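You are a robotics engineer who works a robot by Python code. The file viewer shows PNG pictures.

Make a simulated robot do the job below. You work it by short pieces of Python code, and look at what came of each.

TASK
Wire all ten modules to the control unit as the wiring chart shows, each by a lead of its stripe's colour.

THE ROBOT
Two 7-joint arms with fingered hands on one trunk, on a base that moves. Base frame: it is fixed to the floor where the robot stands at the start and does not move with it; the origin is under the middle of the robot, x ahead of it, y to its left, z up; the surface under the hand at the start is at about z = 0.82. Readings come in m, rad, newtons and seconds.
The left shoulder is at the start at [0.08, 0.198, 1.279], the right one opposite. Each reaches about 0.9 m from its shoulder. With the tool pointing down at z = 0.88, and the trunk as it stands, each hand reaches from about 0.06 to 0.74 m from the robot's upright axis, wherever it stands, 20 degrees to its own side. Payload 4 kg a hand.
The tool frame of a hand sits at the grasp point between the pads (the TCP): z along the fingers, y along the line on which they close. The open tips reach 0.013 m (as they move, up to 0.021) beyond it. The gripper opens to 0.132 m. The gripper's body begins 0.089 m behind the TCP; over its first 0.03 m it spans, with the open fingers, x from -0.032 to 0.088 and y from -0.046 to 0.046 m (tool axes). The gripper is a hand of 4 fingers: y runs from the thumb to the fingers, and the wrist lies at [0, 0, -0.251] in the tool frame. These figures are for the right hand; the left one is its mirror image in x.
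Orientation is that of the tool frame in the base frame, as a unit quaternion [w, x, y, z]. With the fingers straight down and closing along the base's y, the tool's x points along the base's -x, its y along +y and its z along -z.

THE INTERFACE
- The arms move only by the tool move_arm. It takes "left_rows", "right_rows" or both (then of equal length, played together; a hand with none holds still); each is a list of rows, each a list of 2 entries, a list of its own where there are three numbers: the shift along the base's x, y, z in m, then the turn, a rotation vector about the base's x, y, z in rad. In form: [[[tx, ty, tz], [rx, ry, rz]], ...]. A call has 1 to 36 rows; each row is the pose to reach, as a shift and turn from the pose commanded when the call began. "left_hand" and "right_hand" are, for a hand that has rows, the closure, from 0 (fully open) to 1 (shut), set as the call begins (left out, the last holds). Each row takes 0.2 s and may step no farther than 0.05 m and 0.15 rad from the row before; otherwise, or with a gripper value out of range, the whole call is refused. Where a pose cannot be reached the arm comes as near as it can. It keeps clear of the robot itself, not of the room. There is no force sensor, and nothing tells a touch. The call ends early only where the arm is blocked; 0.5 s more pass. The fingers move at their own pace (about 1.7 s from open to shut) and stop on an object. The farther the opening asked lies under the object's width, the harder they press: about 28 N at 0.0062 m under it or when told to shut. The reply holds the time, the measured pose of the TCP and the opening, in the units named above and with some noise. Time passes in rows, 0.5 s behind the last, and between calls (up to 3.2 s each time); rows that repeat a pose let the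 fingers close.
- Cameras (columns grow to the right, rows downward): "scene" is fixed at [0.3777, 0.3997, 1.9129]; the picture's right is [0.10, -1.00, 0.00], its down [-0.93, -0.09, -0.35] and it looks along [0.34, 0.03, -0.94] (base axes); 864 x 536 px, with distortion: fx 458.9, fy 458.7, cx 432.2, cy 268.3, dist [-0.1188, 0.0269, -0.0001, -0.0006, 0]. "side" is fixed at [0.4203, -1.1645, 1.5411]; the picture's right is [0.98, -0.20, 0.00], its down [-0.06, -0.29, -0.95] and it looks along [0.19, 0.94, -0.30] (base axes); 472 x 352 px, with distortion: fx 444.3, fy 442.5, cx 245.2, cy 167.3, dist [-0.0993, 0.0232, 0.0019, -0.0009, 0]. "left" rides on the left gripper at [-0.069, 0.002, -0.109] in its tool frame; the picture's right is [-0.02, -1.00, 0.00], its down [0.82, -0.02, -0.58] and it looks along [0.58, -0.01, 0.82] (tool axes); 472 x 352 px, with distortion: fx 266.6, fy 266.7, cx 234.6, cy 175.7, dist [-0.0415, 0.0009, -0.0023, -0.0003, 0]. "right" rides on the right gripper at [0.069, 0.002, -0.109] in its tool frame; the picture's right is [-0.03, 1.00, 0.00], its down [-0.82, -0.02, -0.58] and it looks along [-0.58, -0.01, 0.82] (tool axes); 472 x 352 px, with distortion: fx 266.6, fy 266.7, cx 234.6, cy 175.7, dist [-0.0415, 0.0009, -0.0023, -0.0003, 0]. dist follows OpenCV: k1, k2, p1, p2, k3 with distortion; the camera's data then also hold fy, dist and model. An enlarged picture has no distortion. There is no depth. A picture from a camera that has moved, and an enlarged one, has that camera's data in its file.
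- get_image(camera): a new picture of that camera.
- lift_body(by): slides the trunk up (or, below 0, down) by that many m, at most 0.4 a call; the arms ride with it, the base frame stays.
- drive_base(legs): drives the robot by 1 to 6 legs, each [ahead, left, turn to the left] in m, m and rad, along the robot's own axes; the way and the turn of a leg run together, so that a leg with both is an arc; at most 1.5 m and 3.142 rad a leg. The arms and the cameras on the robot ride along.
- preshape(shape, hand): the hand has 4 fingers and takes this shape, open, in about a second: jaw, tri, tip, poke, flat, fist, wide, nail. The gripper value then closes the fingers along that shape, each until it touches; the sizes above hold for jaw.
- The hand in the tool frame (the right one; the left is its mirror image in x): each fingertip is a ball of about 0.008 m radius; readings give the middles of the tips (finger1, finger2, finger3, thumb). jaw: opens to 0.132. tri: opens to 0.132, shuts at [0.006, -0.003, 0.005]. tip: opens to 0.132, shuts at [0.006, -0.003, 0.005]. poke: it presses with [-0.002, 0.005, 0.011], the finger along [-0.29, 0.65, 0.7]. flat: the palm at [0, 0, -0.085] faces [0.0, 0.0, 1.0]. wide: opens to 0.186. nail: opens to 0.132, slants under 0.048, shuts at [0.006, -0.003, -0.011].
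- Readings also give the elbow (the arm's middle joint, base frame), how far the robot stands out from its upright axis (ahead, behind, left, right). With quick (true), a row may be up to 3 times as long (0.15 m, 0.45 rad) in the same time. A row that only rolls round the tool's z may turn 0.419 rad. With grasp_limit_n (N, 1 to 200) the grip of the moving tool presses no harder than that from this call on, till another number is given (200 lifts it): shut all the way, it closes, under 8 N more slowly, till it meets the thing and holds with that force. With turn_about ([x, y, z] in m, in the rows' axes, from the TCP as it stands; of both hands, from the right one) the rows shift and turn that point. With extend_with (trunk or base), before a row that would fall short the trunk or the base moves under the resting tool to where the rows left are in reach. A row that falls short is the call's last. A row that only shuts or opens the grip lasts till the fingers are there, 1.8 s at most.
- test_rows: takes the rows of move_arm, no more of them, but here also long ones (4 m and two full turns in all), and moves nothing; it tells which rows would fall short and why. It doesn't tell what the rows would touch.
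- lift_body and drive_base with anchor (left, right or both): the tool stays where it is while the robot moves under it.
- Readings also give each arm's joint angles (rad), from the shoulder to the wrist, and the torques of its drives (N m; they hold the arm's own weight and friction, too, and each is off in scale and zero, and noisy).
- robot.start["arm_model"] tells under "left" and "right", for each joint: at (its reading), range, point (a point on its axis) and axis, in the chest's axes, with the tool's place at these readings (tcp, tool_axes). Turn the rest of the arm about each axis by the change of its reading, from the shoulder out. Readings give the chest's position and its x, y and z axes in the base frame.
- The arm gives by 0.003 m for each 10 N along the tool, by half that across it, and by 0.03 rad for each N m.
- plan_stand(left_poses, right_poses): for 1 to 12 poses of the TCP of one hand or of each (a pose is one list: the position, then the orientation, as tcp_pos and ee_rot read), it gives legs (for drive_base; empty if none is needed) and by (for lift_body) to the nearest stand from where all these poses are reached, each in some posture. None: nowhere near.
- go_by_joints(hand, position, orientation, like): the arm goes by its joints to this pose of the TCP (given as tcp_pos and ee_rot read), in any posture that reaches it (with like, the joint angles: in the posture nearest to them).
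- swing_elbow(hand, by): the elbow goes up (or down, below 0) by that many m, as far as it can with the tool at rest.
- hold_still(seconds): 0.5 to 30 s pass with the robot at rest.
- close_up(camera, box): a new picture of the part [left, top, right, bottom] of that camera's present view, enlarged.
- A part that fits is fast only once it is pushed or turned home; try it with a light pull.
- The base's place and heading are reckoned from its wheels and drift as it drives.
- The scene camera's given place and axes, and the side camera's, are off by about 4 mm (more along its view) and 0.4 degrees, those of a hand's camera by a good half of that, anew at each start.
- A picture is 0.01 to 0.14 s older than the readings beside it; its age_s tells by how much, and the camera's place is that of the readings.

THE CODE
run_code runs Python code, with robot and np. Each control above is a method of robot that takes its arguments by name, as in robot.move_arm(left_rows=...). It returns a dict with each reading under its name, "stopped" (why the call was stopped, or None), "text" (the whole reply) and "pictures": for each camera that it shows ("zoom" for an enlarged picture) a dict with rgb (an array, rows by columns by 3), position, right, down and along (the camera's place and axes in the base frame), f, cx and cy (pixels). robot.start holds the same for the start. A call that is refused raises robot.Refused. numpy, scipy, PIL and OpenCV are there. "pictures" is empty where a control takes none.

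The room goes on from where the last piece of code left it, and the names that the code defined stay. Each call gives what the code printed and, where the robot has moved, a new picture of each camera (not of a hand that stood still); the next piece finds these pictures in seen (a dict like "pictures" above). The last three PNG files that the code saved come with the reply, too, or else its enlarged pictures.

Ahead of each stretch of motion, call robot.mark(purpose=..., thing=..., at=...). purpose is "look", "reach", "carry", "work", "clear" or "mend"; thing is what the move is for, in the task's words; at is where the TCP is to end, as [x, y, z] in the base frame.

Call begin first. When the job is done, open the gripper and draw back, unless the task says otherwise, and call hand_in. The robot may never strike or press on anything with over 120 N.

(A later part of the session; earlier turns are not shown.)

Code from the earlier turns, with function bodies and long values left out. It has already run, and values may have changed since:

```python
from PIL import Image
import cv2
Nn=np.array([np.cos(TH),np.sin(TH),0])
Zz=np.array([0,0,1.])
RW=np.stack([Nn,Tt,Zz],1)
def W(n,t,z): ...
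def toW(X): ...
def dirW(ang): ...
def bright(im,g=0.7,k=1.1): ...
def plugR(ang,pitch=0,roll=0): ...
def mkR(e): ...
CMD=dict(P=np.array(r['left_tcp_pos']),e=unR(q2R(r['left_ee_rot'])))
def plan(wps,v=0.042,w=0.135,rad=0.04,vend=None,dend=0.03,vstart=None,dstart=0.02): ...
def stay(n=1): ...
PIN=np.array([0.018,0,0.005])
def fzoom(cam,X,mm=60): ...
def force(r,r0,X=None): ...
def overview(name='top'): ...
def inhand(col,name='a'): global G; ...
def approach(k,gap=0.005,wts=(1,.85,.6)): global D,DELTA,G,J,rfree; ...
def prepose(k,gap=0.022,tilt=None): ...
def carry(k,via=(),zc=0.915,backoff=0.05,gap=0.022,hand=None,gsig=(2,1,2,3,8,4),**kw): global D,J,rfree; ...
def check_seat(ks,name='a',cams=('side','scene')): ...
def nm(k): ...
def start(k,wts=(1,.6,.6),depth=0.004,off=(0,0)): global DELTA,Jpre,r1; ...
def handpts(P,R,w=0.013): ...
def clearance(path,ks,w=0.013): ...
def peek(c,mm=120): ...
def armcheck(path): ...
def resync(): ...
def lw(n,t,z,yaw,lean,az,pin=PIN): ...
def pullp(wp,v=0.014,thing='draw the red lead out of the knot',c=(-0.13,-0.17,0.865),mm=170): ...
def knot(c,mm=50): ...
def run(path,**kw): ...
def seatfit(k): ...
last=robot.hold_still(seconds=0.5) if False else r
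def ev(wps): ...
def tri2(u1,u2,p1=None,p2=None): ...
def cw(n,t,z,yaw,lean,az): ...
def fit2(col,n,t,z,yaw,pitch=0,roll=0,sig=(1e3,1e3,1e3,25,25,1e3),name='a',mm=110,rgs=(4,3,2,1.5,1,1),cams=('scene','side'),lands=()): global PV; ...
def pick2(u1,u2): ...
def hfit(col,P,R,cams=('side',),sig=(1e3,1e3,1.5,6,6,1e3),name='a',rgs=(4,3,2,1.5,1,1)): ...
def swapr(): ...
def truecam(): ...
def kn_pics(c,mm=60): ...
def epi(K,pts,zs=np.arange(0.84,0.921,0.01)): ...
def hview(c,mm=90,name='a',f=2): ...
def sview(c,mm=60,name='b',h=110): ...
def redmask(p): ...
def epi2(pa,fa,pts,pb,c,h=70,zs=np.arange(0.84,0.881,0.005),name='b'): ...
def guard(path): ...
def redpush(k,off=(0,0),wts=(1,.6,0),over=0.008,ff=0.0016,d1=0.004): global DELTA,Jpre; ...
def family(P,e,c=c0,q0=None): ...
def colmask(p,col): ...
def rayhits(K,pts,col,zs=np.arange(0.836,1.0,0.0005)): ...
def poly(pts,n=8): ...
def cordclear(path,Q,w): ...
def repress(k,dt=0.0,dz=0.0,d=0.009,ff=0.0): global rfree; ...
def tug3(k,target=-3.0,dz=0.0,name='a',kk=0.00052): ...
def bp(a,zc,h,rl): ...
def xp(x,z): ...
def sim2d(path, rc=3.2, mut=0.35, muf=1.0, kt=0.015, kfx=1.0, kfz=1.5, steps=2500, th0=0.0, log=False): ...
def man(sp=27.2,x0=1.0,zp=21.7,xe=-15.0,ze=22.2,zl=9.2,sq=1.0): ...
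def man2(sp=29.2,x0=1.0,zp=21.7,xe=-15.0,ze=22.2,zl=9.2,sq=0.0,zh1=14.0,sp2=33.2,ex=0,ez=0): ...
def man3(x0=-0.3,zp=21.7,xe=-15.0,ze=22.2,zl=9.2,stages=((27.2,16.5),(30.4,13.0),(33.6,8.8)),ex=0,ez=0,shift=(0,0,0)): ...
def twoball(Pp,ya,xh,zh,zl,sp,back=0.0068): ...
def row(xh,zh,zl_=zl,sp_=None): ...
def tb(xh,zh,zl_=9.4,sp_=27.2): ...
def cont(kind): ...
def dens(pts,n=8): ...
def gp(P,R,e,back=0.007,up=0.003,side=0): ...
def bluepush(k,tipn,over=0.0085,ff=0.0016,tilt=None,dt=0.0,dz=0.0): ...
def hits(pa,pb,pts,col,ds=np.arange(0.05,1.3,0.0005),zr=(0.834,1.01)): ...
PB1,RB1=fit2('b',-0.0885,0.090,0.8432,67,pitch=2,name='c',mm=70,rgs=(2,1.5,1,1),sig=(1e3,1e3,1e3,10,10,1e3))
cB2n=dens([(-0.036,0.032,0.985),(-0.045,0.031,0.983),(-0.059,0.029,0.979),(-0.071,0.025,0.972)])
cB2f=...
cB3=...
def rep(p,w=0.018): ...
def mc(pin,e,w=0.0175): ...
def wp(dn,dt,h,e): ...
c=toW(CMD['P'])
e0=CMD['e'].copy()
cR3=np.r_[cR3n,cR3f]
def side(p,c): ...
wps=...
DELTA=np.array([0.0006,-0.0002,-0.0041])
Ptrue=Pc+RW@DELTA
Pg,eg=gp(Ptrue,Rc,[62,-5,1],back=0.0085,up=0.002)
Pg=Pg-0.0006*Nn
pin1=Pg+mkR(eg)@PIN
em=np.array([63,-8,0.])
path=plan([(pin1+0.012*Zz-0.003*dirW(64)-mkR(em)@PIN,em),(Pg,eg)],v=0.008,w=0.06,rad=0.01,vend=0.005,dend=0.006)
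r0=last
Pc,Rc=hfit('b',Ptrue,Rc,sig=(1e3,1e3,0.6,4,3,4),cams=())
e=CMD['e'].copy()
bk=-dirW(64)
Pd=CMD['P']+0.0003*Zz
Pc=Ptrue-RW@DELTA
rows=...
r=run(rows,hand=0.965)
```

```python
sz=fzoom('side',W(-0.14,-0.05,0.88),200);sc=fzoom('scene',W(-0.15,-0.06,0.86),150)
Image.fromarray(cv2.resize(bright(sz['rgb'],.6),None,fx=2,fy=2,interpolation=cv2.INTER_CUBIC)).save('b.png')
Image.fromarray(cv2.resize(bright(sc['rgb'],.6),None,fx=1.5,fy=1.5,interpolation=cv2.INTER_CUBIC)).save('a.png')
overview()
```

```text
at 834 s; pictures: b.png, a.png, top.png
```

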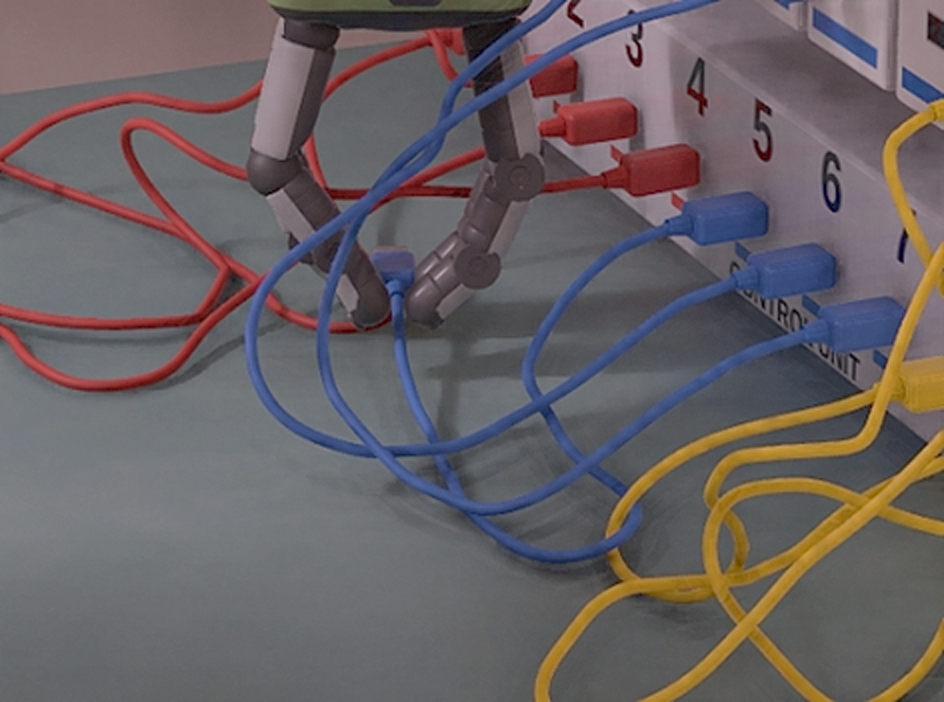

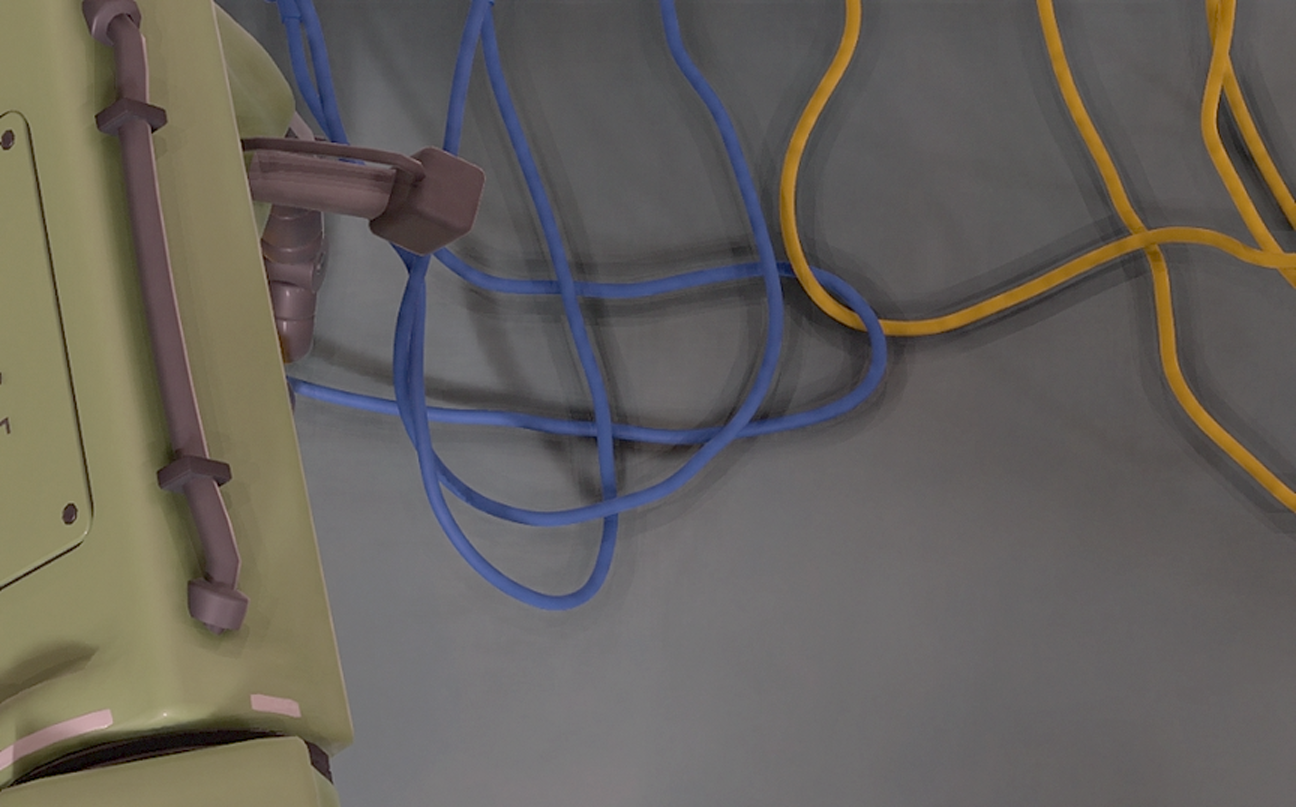

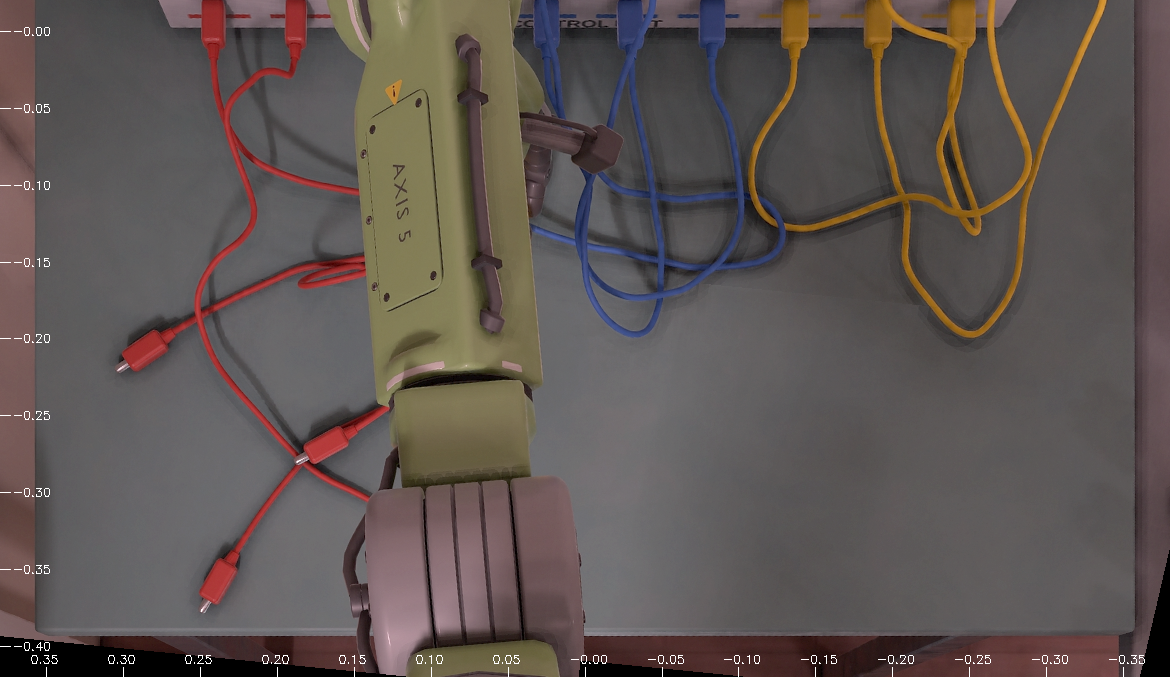

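```python
cL=np.r_[cB2f,cB3,dens([(-0.195,-0.03,0.865),(-0.21,-0.03,0.868),(-0.19,-0.048,0.85),(-0.14,-0.05,0.85)])]
for nn,ln in ((-0.27,8),(-0.285,16),(-0.30,24)):
    wps=[lw(-0.17,0.066,0.860,85,5,-100),lw(nn+0.02,0.045,0.861,112,ln*0.6,170),lw(nn,-0.03,0.863,125,ln,170),lw(nn+0.005,-0.12,0.866,115,ln*0.7,170),lw(nn+0.02,-0.16,0.875,95,ln*0.3,170)]
    path=plan(wps,v=0.03,rad=0.05,vend=0.015)
    zmin=min((handpts(p[:3]+RW@DELTA,mkR(p[3:]),0.012)[0][:,2]-handpts(p[:3]+RW@DELTA,mkR(p[3:]),0.012)[1]).min() for p in path)
    print(nn,len(path),guard(path),cordclear(path,cL,0.012),cordclear(path,cR3,0.012),round(zmin,4))
```

```text
-0.27 17 (np.float64(-0.0193), 6, np.float64(-1.94), np.float64(0.2), np.float64(1.59)) (np.float64(-2.4), 8, [-0.21, -0.03, 0.868]) (np.float64(0.5), 0, [-0.084, 0.08, 0.882]) 0.8476
-0.285 17 (np.float64(-0.0147), 6, np.float64(-2.06), np.float64(0.21), np.float64(1.64)) (np.float64(2.7), 0, [-0.087, 0.021, 0.961]) (np.float64(0.5), 0, [-0.084, 0.08, 0.882]) 0.8453
-0.3 17 (np.float64(-0.0099), 6, np.float64(-2.17), np.float64(0.21), np.float64(1.7)) (np.float64(2.7), 0, [-0.087, 0.021, 0.961]) (np.float64(0.6), 0, [-0.084, 0.08, 0.882]) 0.8416
at 834 s; pictures: none, as the robot has not moved
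```

```python
for nn,ln,az in ((-0.27,24,170),(-0.28,28,170),(-0.28,28,150),(-0.29,32,165)):
    wps=[lw(-0.17,0.066,0.861,85,10,-160),lw(nn+0.02,0.045,0.864,112,ln*0.95,az+10),lw(nn,-0.03,0.866,125,ln,az),lw(nn+0.005,-0.12,0.868,115,ln*0.7,az),lw(nn+0.02,-0.16,0.875,95,ln*0.3,az)]
    path=plan(wps,v=0.03,rad=0.05,vend=0.015)
    zmin=min((handpts(p[:3]+RW@DELTA,mkR(p[3:]),0.012)[0][:,2]-handpts(p[:3]+RW@DELTA,mkR(p[3:]),0.012)[1]).min() for p in path)
    print(nn,ln,az,len(path),guard(path),cordclear(path,cL,0.012),cordclear(path,cR3,0.012),round(zmin,4))
```

```text
-0.27 24 170 17 (np.float64(0.0466), 16, np.float64(-2.19), np.float64(0.21), np.float64(1.65)) (np.float64(-10.2), 8, [-0.191, -0.019, 0.884]) (np.float64(0.6), 0, [-0.084, 0.08, 0.882]) 0.8438
-0.28 28 170 18 (np.float64(0.0438), 17, np.float64(-2.23), np.float64(0.21), np.float64(1.67)) (np.float64(-7.3), 9, [-0.21, -0.03, 0.868]) (np.float64(0.5), 0, [-0.083, 0.079, 0.882]) 0.8419
-0.28 28 150 18 (np.float64(0.0477), 5, np.float64(-2.23), np.float64(0.21), np.float64(1.78)) (np.float64(-6.3), 9, [-0.21, -0.03, 0.868]) (np.float64(0.5), 0, [-0.083, 0.079, 0.882]) 0.8396
-0.29 32 165 18 (np.float64(0.0425), 17, np.float64(-2.28), np.float64(0.21), np.float64(1.72)) (np.float64(-5.0), 9, [-0.21, -0.03, 0.868]) (np.float64(0.5), 0, [-0.083, 0.079, 0.882]) 0.8391
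at 834 s; pictures: none, as the robot has not moved
```

```python
for nn,ln,az in ((-0.29,18,170),(-0.29,21,170),(-0.30,22,170),(-0.305,24,170)):
    wps=[lw(-0.17,0.066,0.861,85,9,-150),lw(-0.255,0.04,0.862,112,ln*0.9,az+12),lw(nn,-0.03,0.863,128,ln,az),lw(nn+0.005,-0.12,0.865,120,ln*0.75,az),lw(nn+0.025,-0.165,0.87,100,ln*0.35,az)]
    path=plan(wps,v=0.03,rad=0.05,vend=0.015)
    zmin=min((handpts(p[:3]+RW@DELTA,mkR(p[3:]),0.012)[0][:,2]-handpts(p[:3]+RW@DELTA,mkR(p[3:]),0.012)[1]).min() for p in path)
    tails=np.array([toW(p[:3]+RW@DELTA+mkR(p[3:])@np.array([0.005,0,0.008])) for p in path])
    print(nn,ln,az,len(path),guard(path),cordclear(path[3:],cL,0.012),round(zmin,4),np.linalg.norm(tails[:,:2]-[-0.135,-0.13],axis=1).round(3))
```

```text
-0.29 18 170 17 (np.float64(0.0096), 7, np.float64(-2.09), np.float64(0.21), np.float64(1.71)) (np.float64(3.5), 5, [-0.21, -0.03, 0.868]) 0.8441 [0.19  0.188 0.186 0.185 0.186 0.189 0.19  0.185 0.175 0.164 0.153 0.145 0.141 0.138 0.137 0.137 0.137]
-0.29 21 170 17 (np.float64(0.0212), 7, np.float64(-2.13), np.float64(0.21), np.float64(1.72)) (np.float64(1.7), 5, [-0.21, -0.03, 0.868]) 0.8426 [0.19  0.188 0.186 0.185 0.186 0.189 0.19  0.186 0.176 0.165 0.154 0.145 0.141 0.138 0.137 0.137 0.137]
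-0.3 22 170 18 (np.float64(0.021), 8, np.float64(-2.14), np.float64(0.21), np.float64(1.74)) (np.float64(5.1), 0, [-0.124, 0.012, 0.936]) 0.8419 [0.19  0.188 0.187 0.185 0.186 0.188 0.191 0.19  0.185 0.179 0.17  0.161 0.154 0.15  0.147 0.146 0.146 0.146]
-0.305 24 170 18 (np.float64(0.0266), 10, np.float64(-2.17), np.float64(0.21), np.float64(1.75)) (np.float64(5.0), 0, [-0.122, 0.013, 0.94]) 0.8409 [0.19  0.188 0.187 0.186 0.186 0.188 0.191 0.191 0.187 0.183 0.175 0.166 0.159 0.155 0.152 0.151 0.151 0.151]
at 834 s; pictures: none, as the robot has not moved
```

```python
nn,ln,az=-0.30,22,170
wps=[lw(-0.17,0.066,0.861,85,9,-150),lw(-0.255,0.04,0.863,112,ln*0.9,az+12),lw(nn,-0.03,0.864,130,ln,az),lw(nn-0.005,-0.11,0.865,135,ln*0.85,az),lw(nn+0.005,-0.16,0.868,130,ln*0.6,az)]
path=plan(wps,v=0.03,rad=0.05,vend=0.015);print(len(path),guard(path))
robot.mark(purpose='carry',thing='blue plug round the other blue leads, on its way to module LIDAR',at=path[-1,:3].tolist())
r=run(path);print(r['left_fingertips'])
peek((-0.19,-0.09,0.87),200)
```

```text
17 (np.float64(0.0207), 8, np.float64(-2.15), np.float64(0.21), np.float64(1.98))
t 837.9 stop None W [-0.2817 -0.1725  0.8739] e [129.41  10.15   8.52] err mm [1.55 1.23 0.08] w 0.0054 q [-0.197, -0.408, 1.447, 0.382, 0.757, -1.988, 1.997] cz 1.4091
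[[-0.0182, 0.0098, 0.0052], [0.0182, 0.0135, 0.0059], [0.0186, -0.013, 0.006], [-0.0185, -0.0095, 0.0045]]
at 838 s; pictures: scene, left, side, b.png, c.png
```

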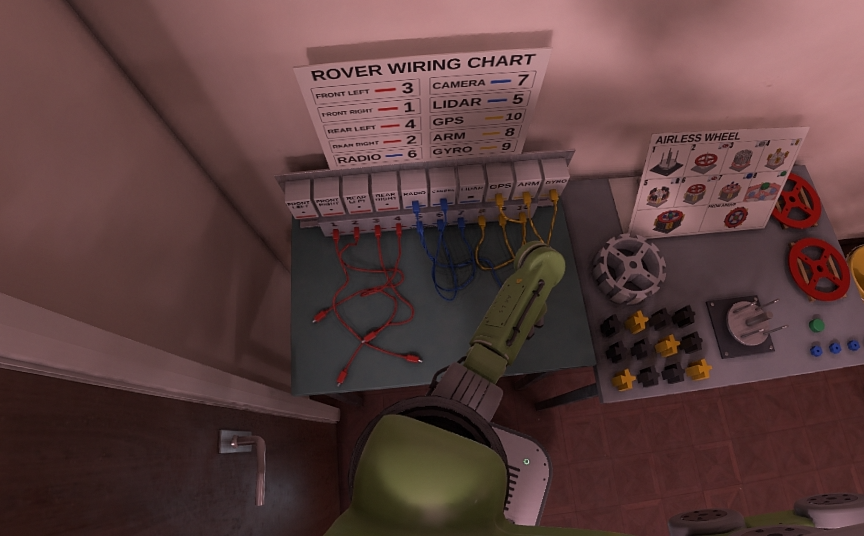

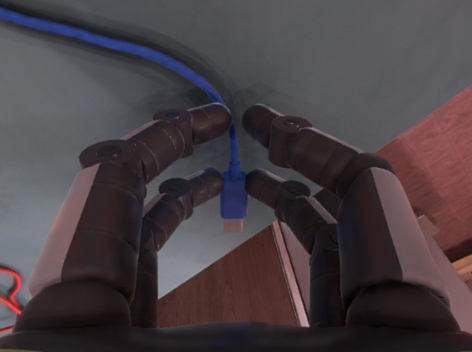

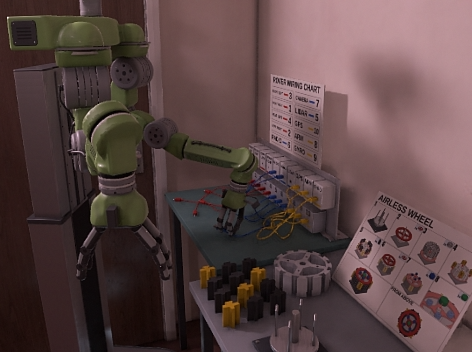

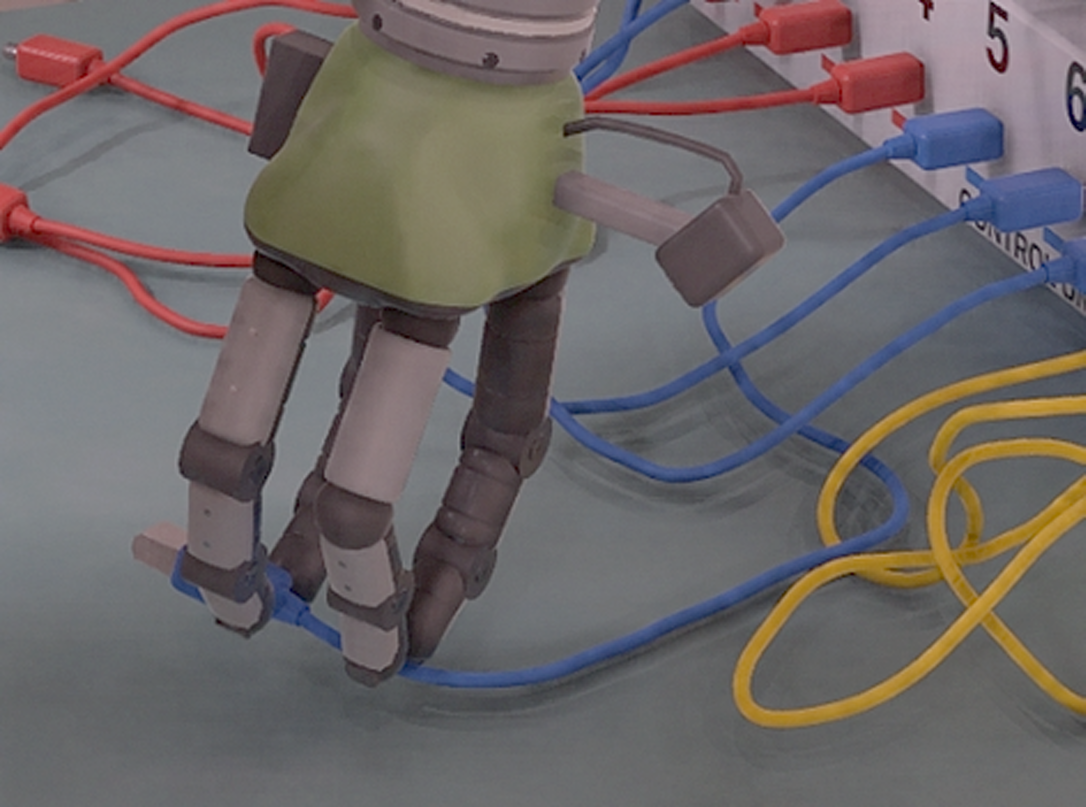

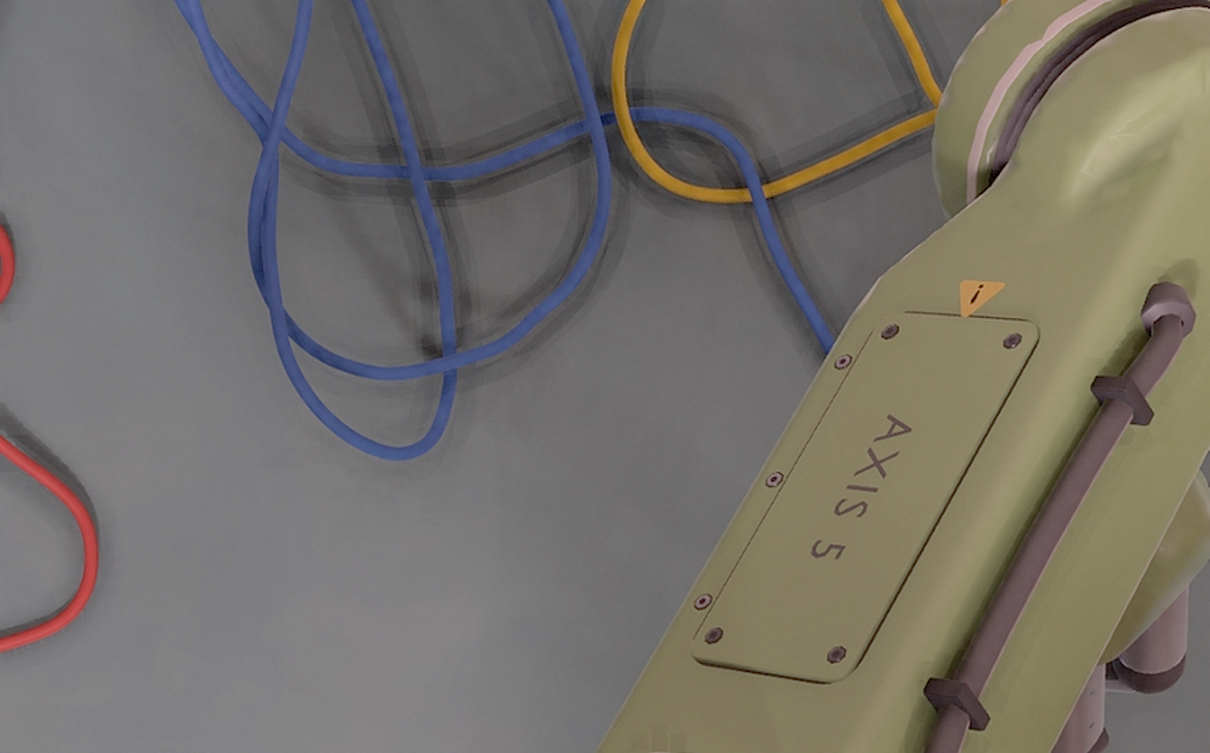

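```python
Pe,ee=prepose('LIDAR');c=toW(Pe);print(c,ee)
via=[lw(-0.25,-0.135,0.90,90,10,170),lw(-0.165,-0.105,0.965,38,3,170)]
path=plan(via+[(W(c[0]-0.04,c[1],c[2]+0.004),ee),(Pe,ee)],vend=0.012,rad=0.05);print(len(path),guard(path),cordclear(path,cL,0.013),clearance(path,['GPS','CAMERA'],0.013))
carry('LIDAR',via=via,backoff=0.04,rad=0.05)
sview((-0.12,-0.12,0.91),200,'b',h=140)
```

```text
[-0.0766 -0.0952  0.9977] [-0.209 -1.     1.033]
23 (np.float64(0.0386), 5, np.float64(-2.37), np.float64(-0.41), np.float64(1.98)) (np.float64(30.7), 22, [-0.043, -0.031, 0.982]) {'GPS': (np.float64(26.5), 22), 'CAMERA': (np.float64(26.4), 22)}
23 rows
t 842.8 stop None W [-0.075  -0.0939  0.9962] e [-0.14 -0.92  1.24] err mm [ 1.53  1.27 -1.53] w 0.0059 q [0.134, 0.098, 1.114, 0.581, 0.819, -2.286, -0.429] cz 1.4094
[[-0.0182, 0.0098, 0.0052], [0.0182, 0.0135, 0.0059], [0.0186, -0.013, 0.006], [-0.0185, -0.0095, 0.0045]]
tip-socket mm [-19.83   0.49   0.48] sd [0.18 0.15 0.27] plug ypr [-0.1   2.82 -0.05] sd(r,p,y) [0.92 0.53 0.19]
  delta [ 2.24 -0.16 -4.49] drot [ 0.07 -0.19  0.14] G [27.45  0.22  7.53] dG [ 0.52 -0.4  -0.15 -0.12 -1.13 -0.19] bias [-0.54  0.08 -0.08] res [(79, 0.22), (24, 0.16), (26, 0.34), (2, 0.15)]
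at 843 s; pictures: scene, left, side, a.png, b.png
```

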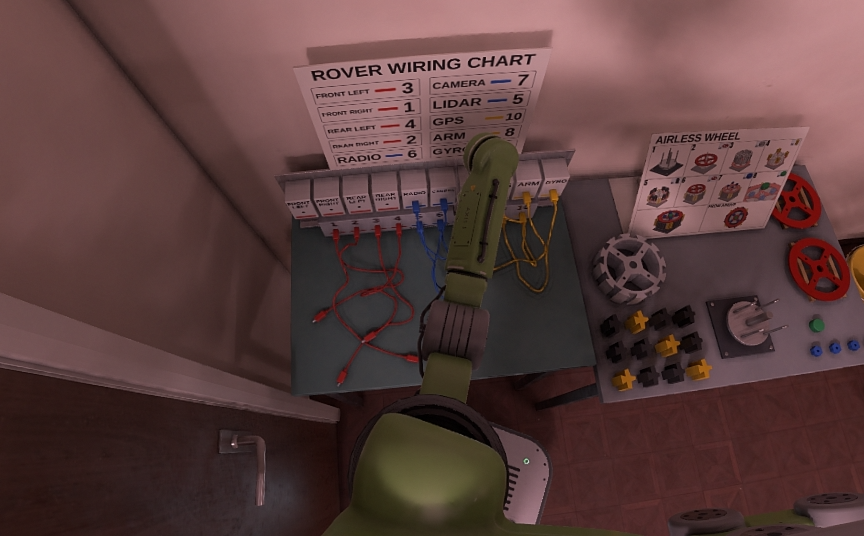

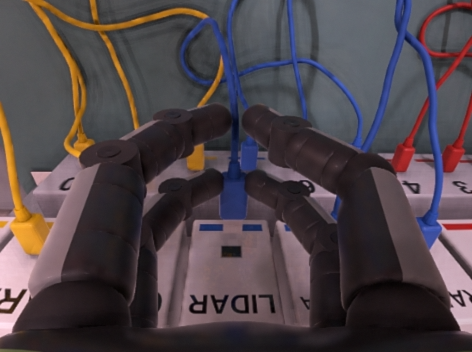

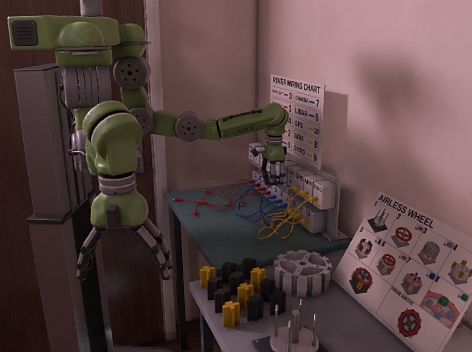

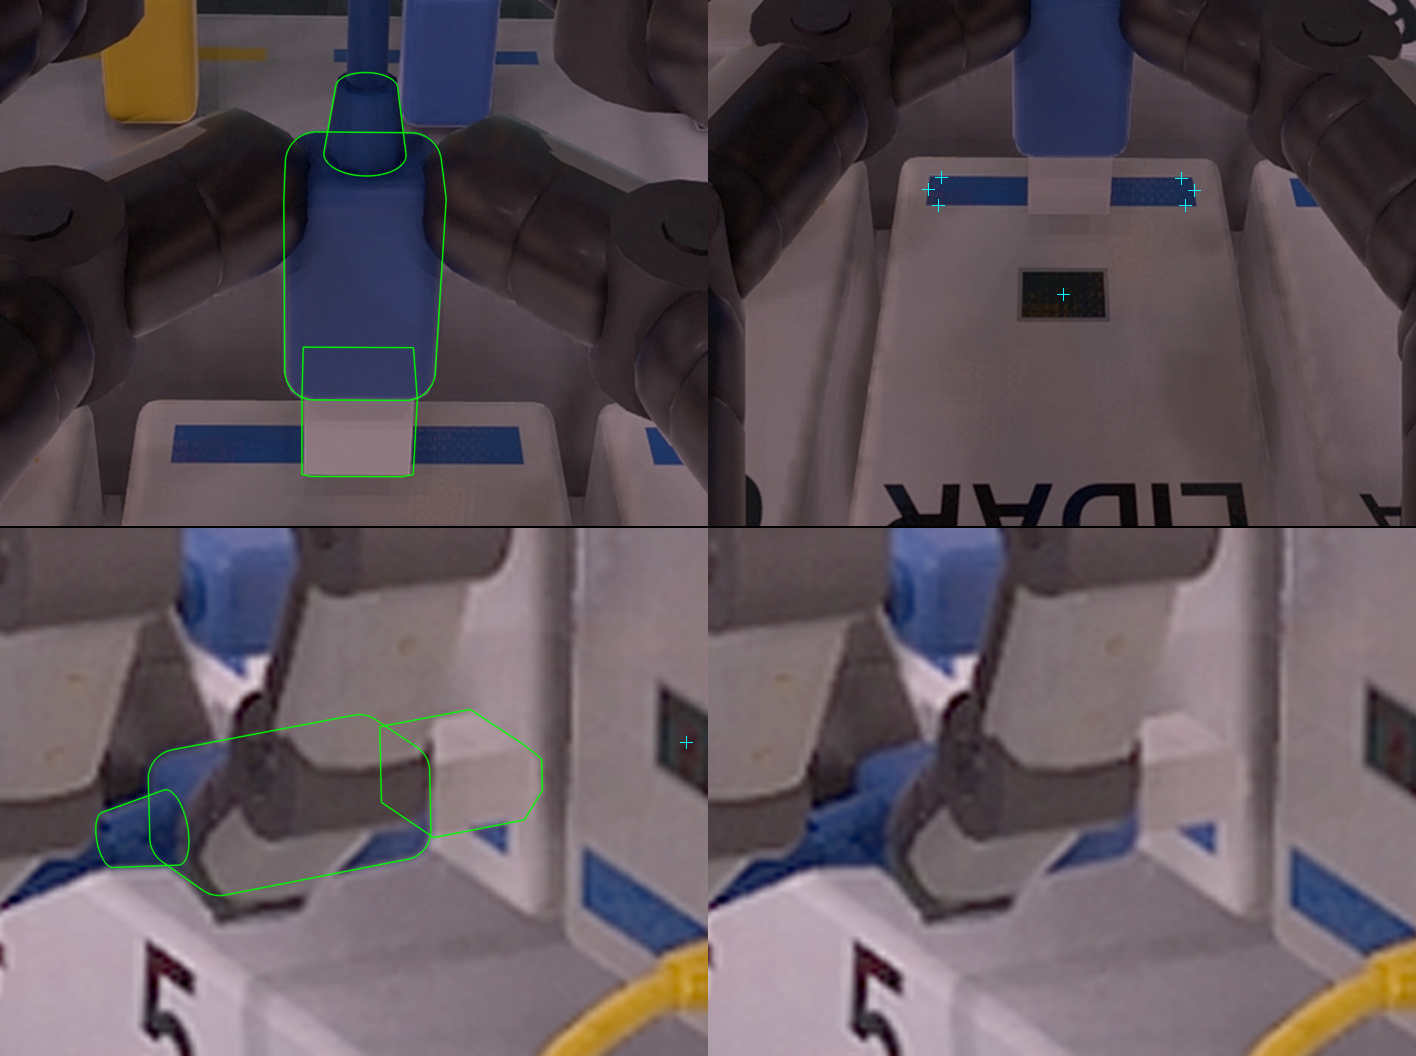

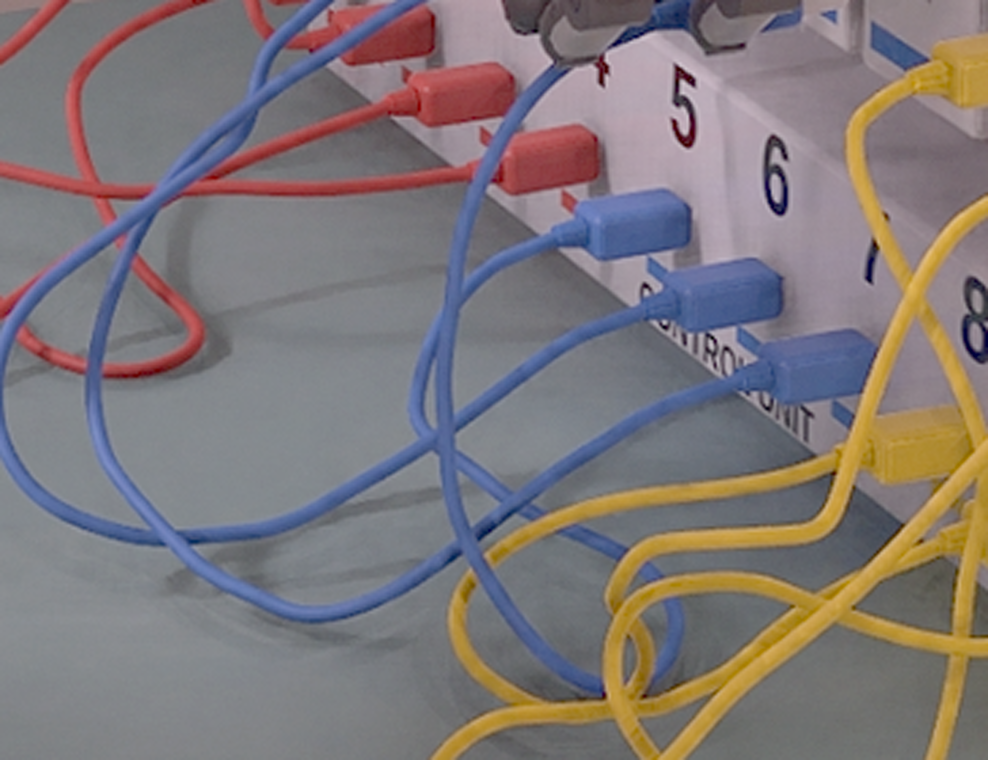

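```python
approach('LIDAR',gap=0.005,wts=(1,.6,.6))
```

```text
t 843.8 stop None W [-0.0585 -0.094   0.9992] e [-0.24 -2.42  1.16] err mm [2.99 1.83 0.33] w 0.0059 q [0.148, 0.213, 1.019, 0.548, 0.838, -2.302, -0.431] cz 1.4094
tip-socket mm [-5.82  0.19  0.74] sd [0.15 0.14 0.28] plug ypr [-0.11  1.19  0.15] sd(r,p,y) [0.89 0.53 0.19]
  delta [ 2.01  0.12 -4.61] drot [ 0.08 -0.28  0.13] G [26.82  0.24  6.76] dG [-0.63  0.02 -0.76  0.16  0.02 -0.1 ] bias [-0.82  0.12 -0.37] res [(77, 0.18), (24, 0.24), (14, 0.98), (2, 0.22)]
at 844 s; pictures: scene, left, side, a.png
```

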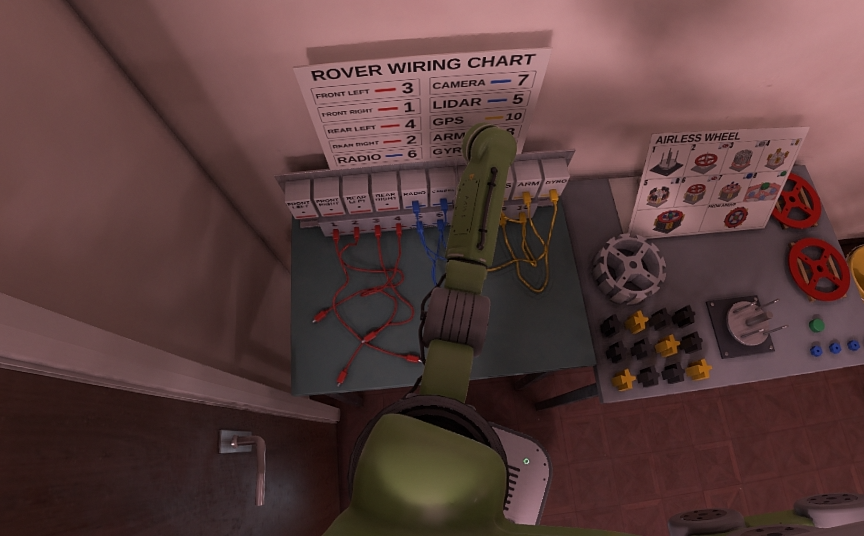

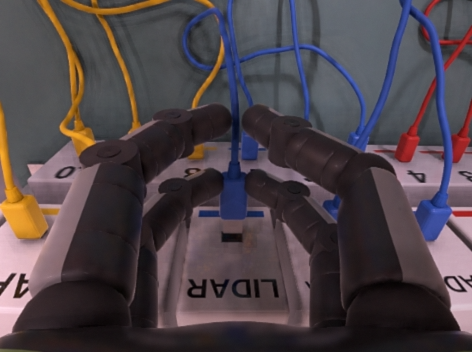

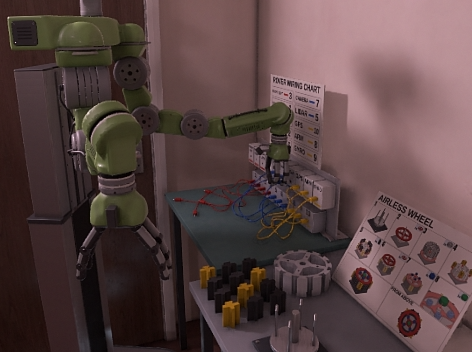

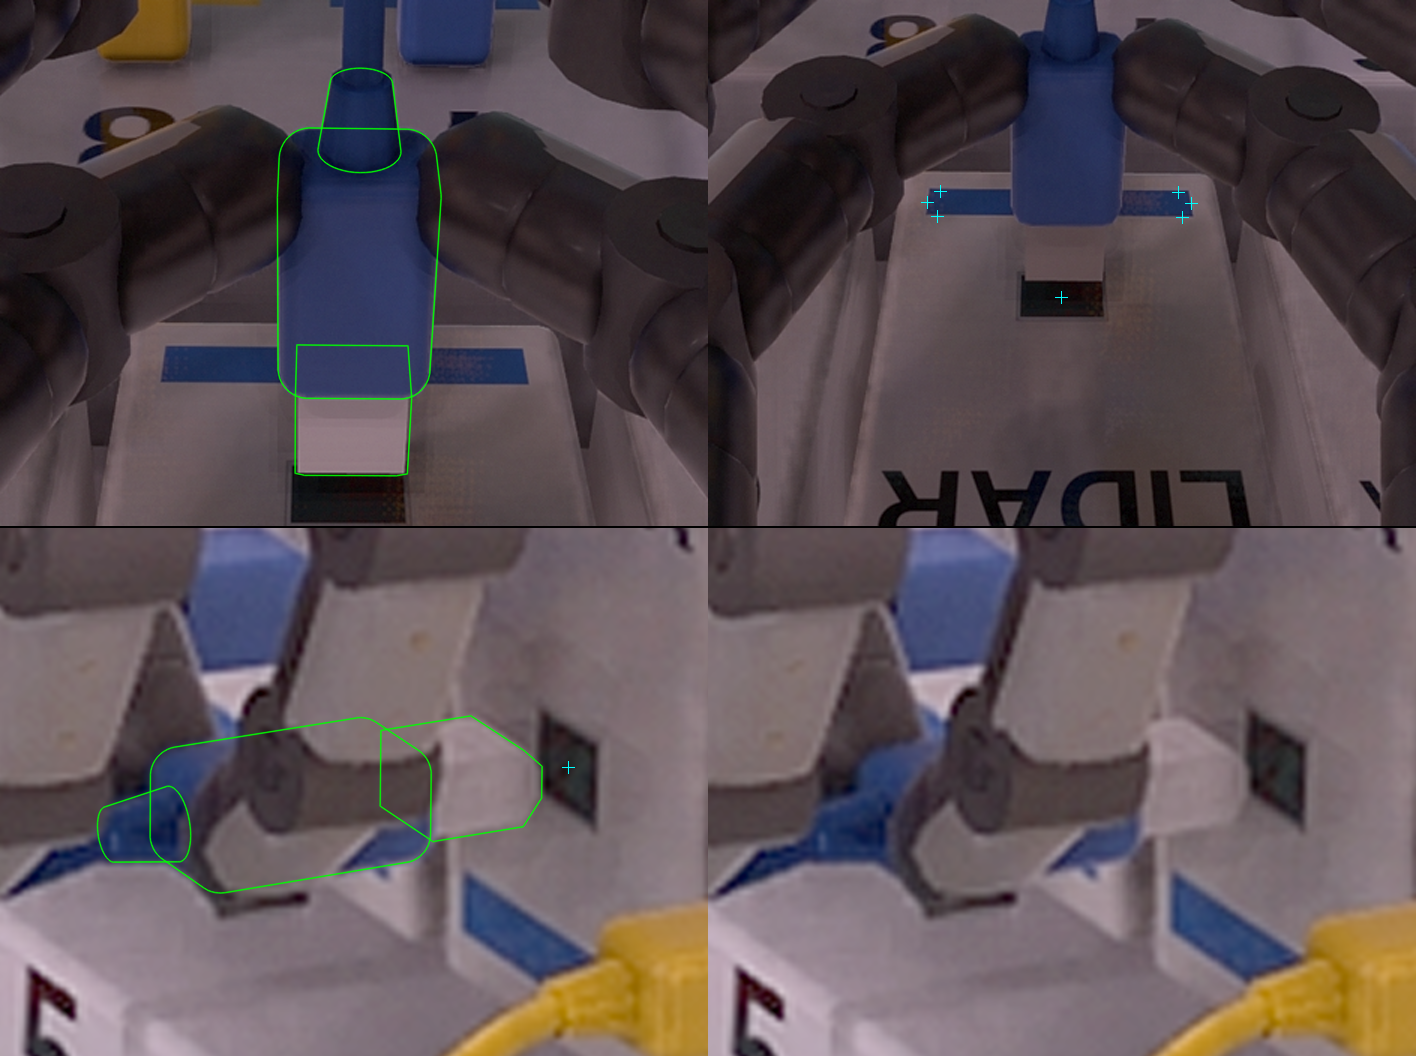

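```python
start('LIDAR',wts=(1,.2,.6),depth=0.003,off=(0,0.0003))
```

```text
t 844.8 stop None W [-0.0522 -0.0938  0.9984] e [-0.25 -3.05  0.64] err mm [ 0.5   2.26 -0.26] w 0.0059 q [0.155, 0.274, 0.969, 0.52, 0.834, -2.285, -0.449] cz 1.4095
start (array([ 1.3, -0.4, -1.3]), 2.9) [0.0098, 0.0135, -0.013, -0.0095]
tip-socket mm [3.23 0.08 0.15] sd [0.25 0.46 0.36] plug ypr [ 0.16  2.35 -0.32] sd(r,p,y) [0.72 0.57 0.17]
  delta [ 1.78  0.09 -4.84] drot [-0.04  0.05  0.01] G [27.37  0.14  7.17] dG [ 0.72 -0.1   0.41 -0.26 -1.72  0.27] bias [-0.69  0.11  0.01] res [(82, 0.24), (24, 0.25), (3, 0.28)]
at 845 s; pictures: scene, left, side, b.png, a.png
```

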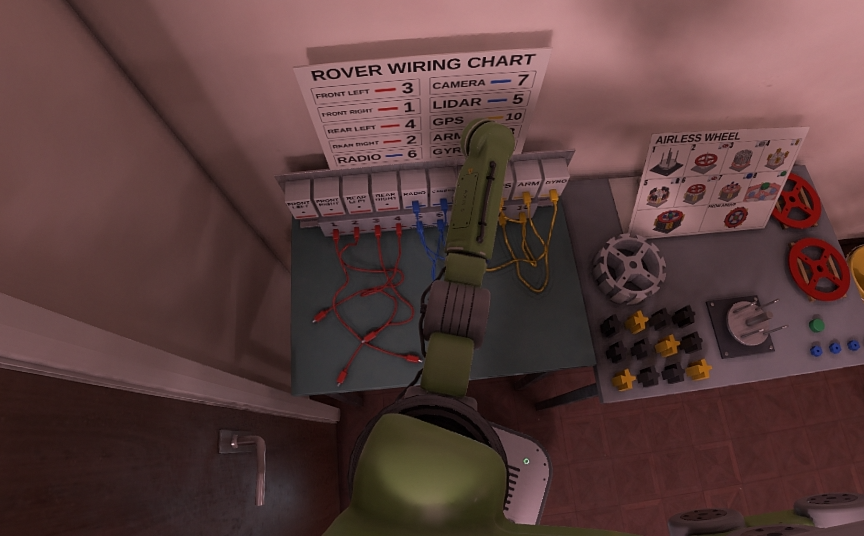

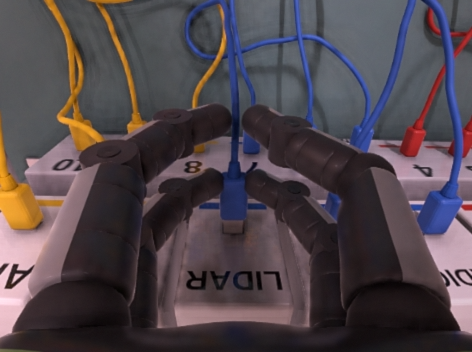

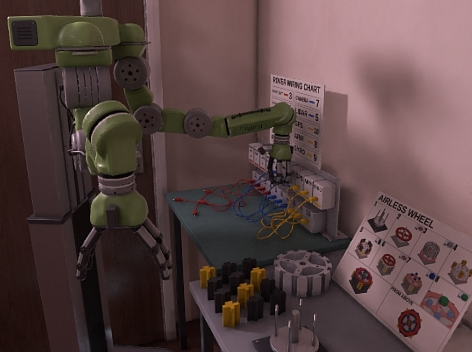

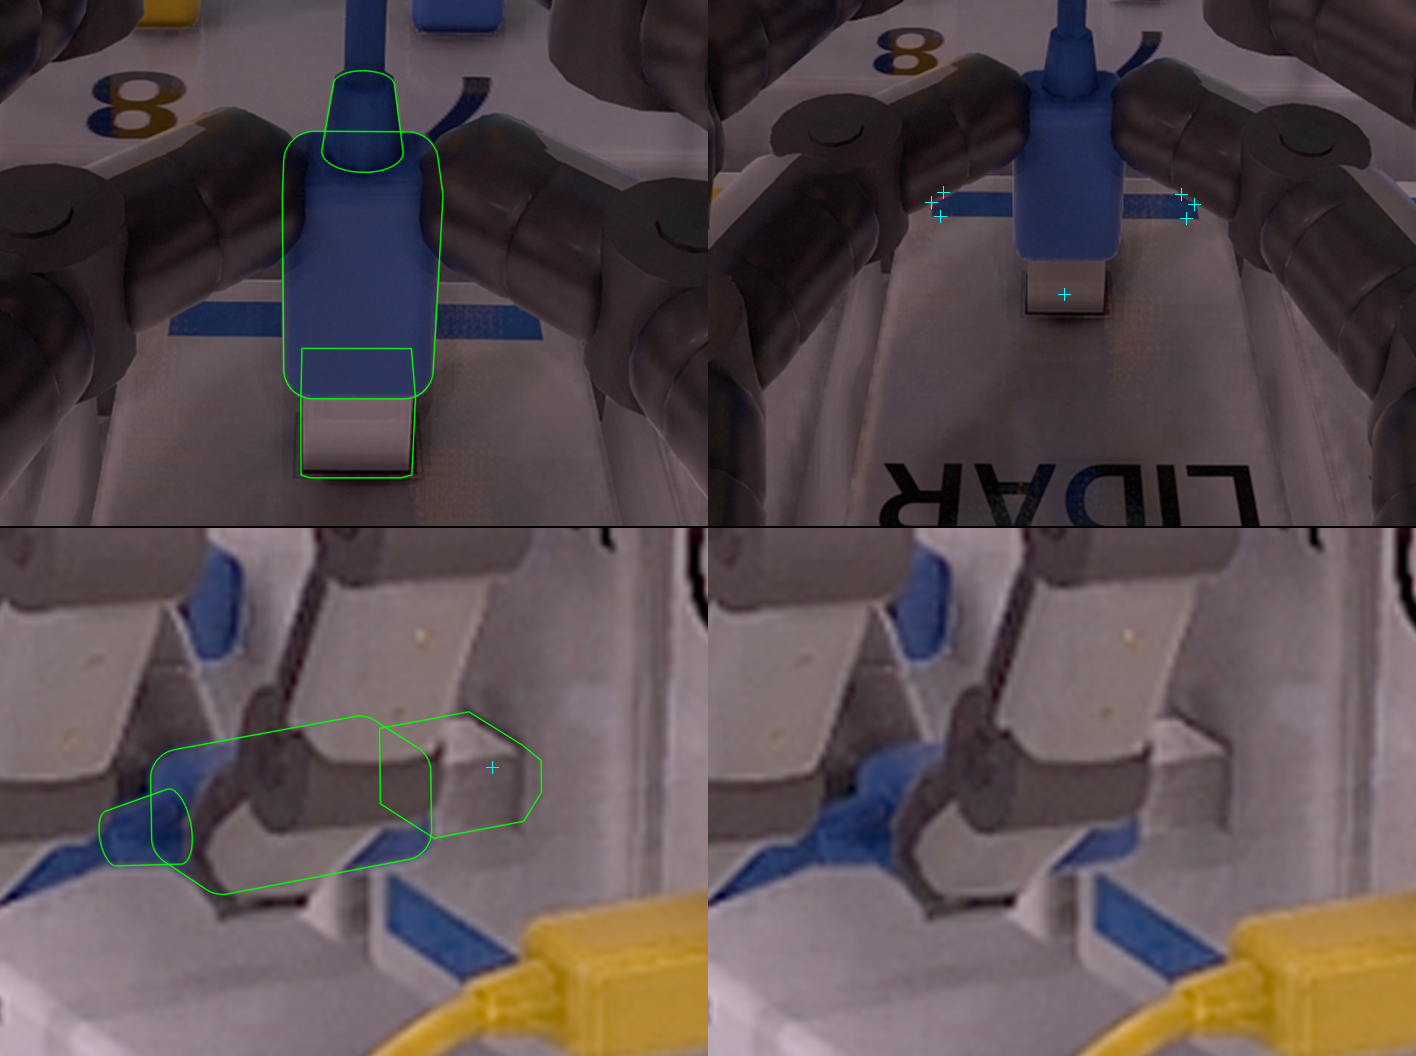

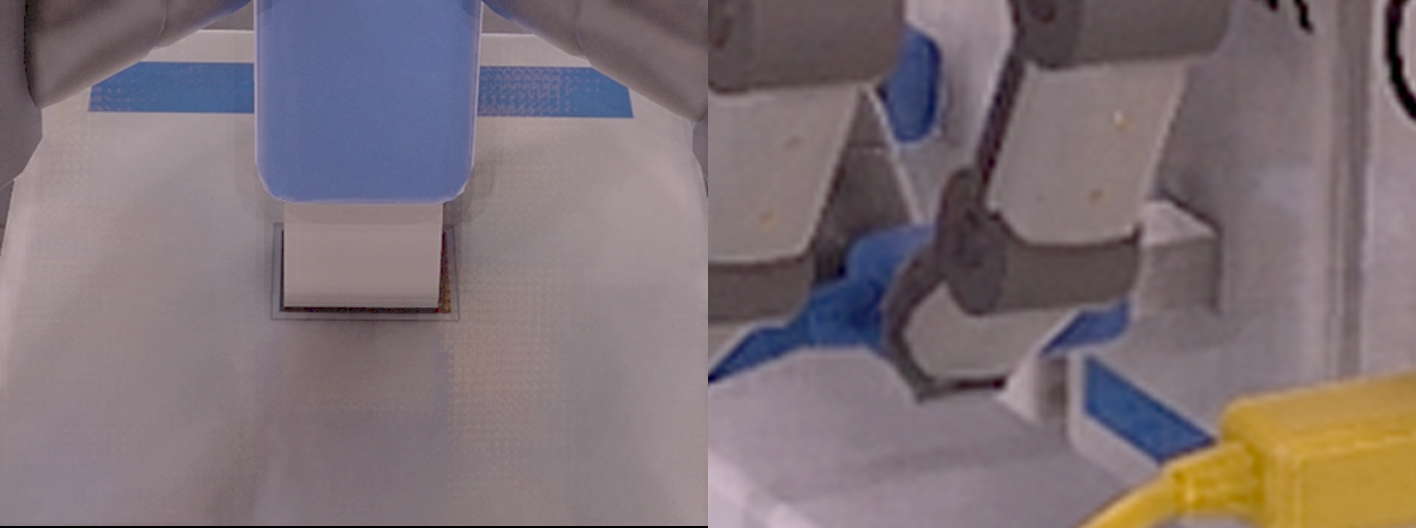

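```python
bluepush('LIDAR',0.0032,over=0.008,ff=0.0013,tilt=-2.2,dz=0.0011,dt=0.0002)
check_seat(['LIDAR'],None,cams=('side',))
```

```text
t 846.7 stop None W [-0.0362 -0.0942  1.    ] e [-0.02 -2.21  0.91] err mm [-1.8   1.64 -0.83] w 0.0028 q [0.162, 0.349, 0.899, 0.499, 0.801, -2.243, -0.482] cz 1.4094
push (array([8.7, 0.6, 1.7]), 2.1) [0.0037, 0.0099, -0.0117, -0.0048]
LIDAR front gap mm 0.52 t,z [0.1 0.3] [-0.3 -0.9  0.1] 0.48 37 0.38
at 847 s; pictures: scene, left, side, a.png
```

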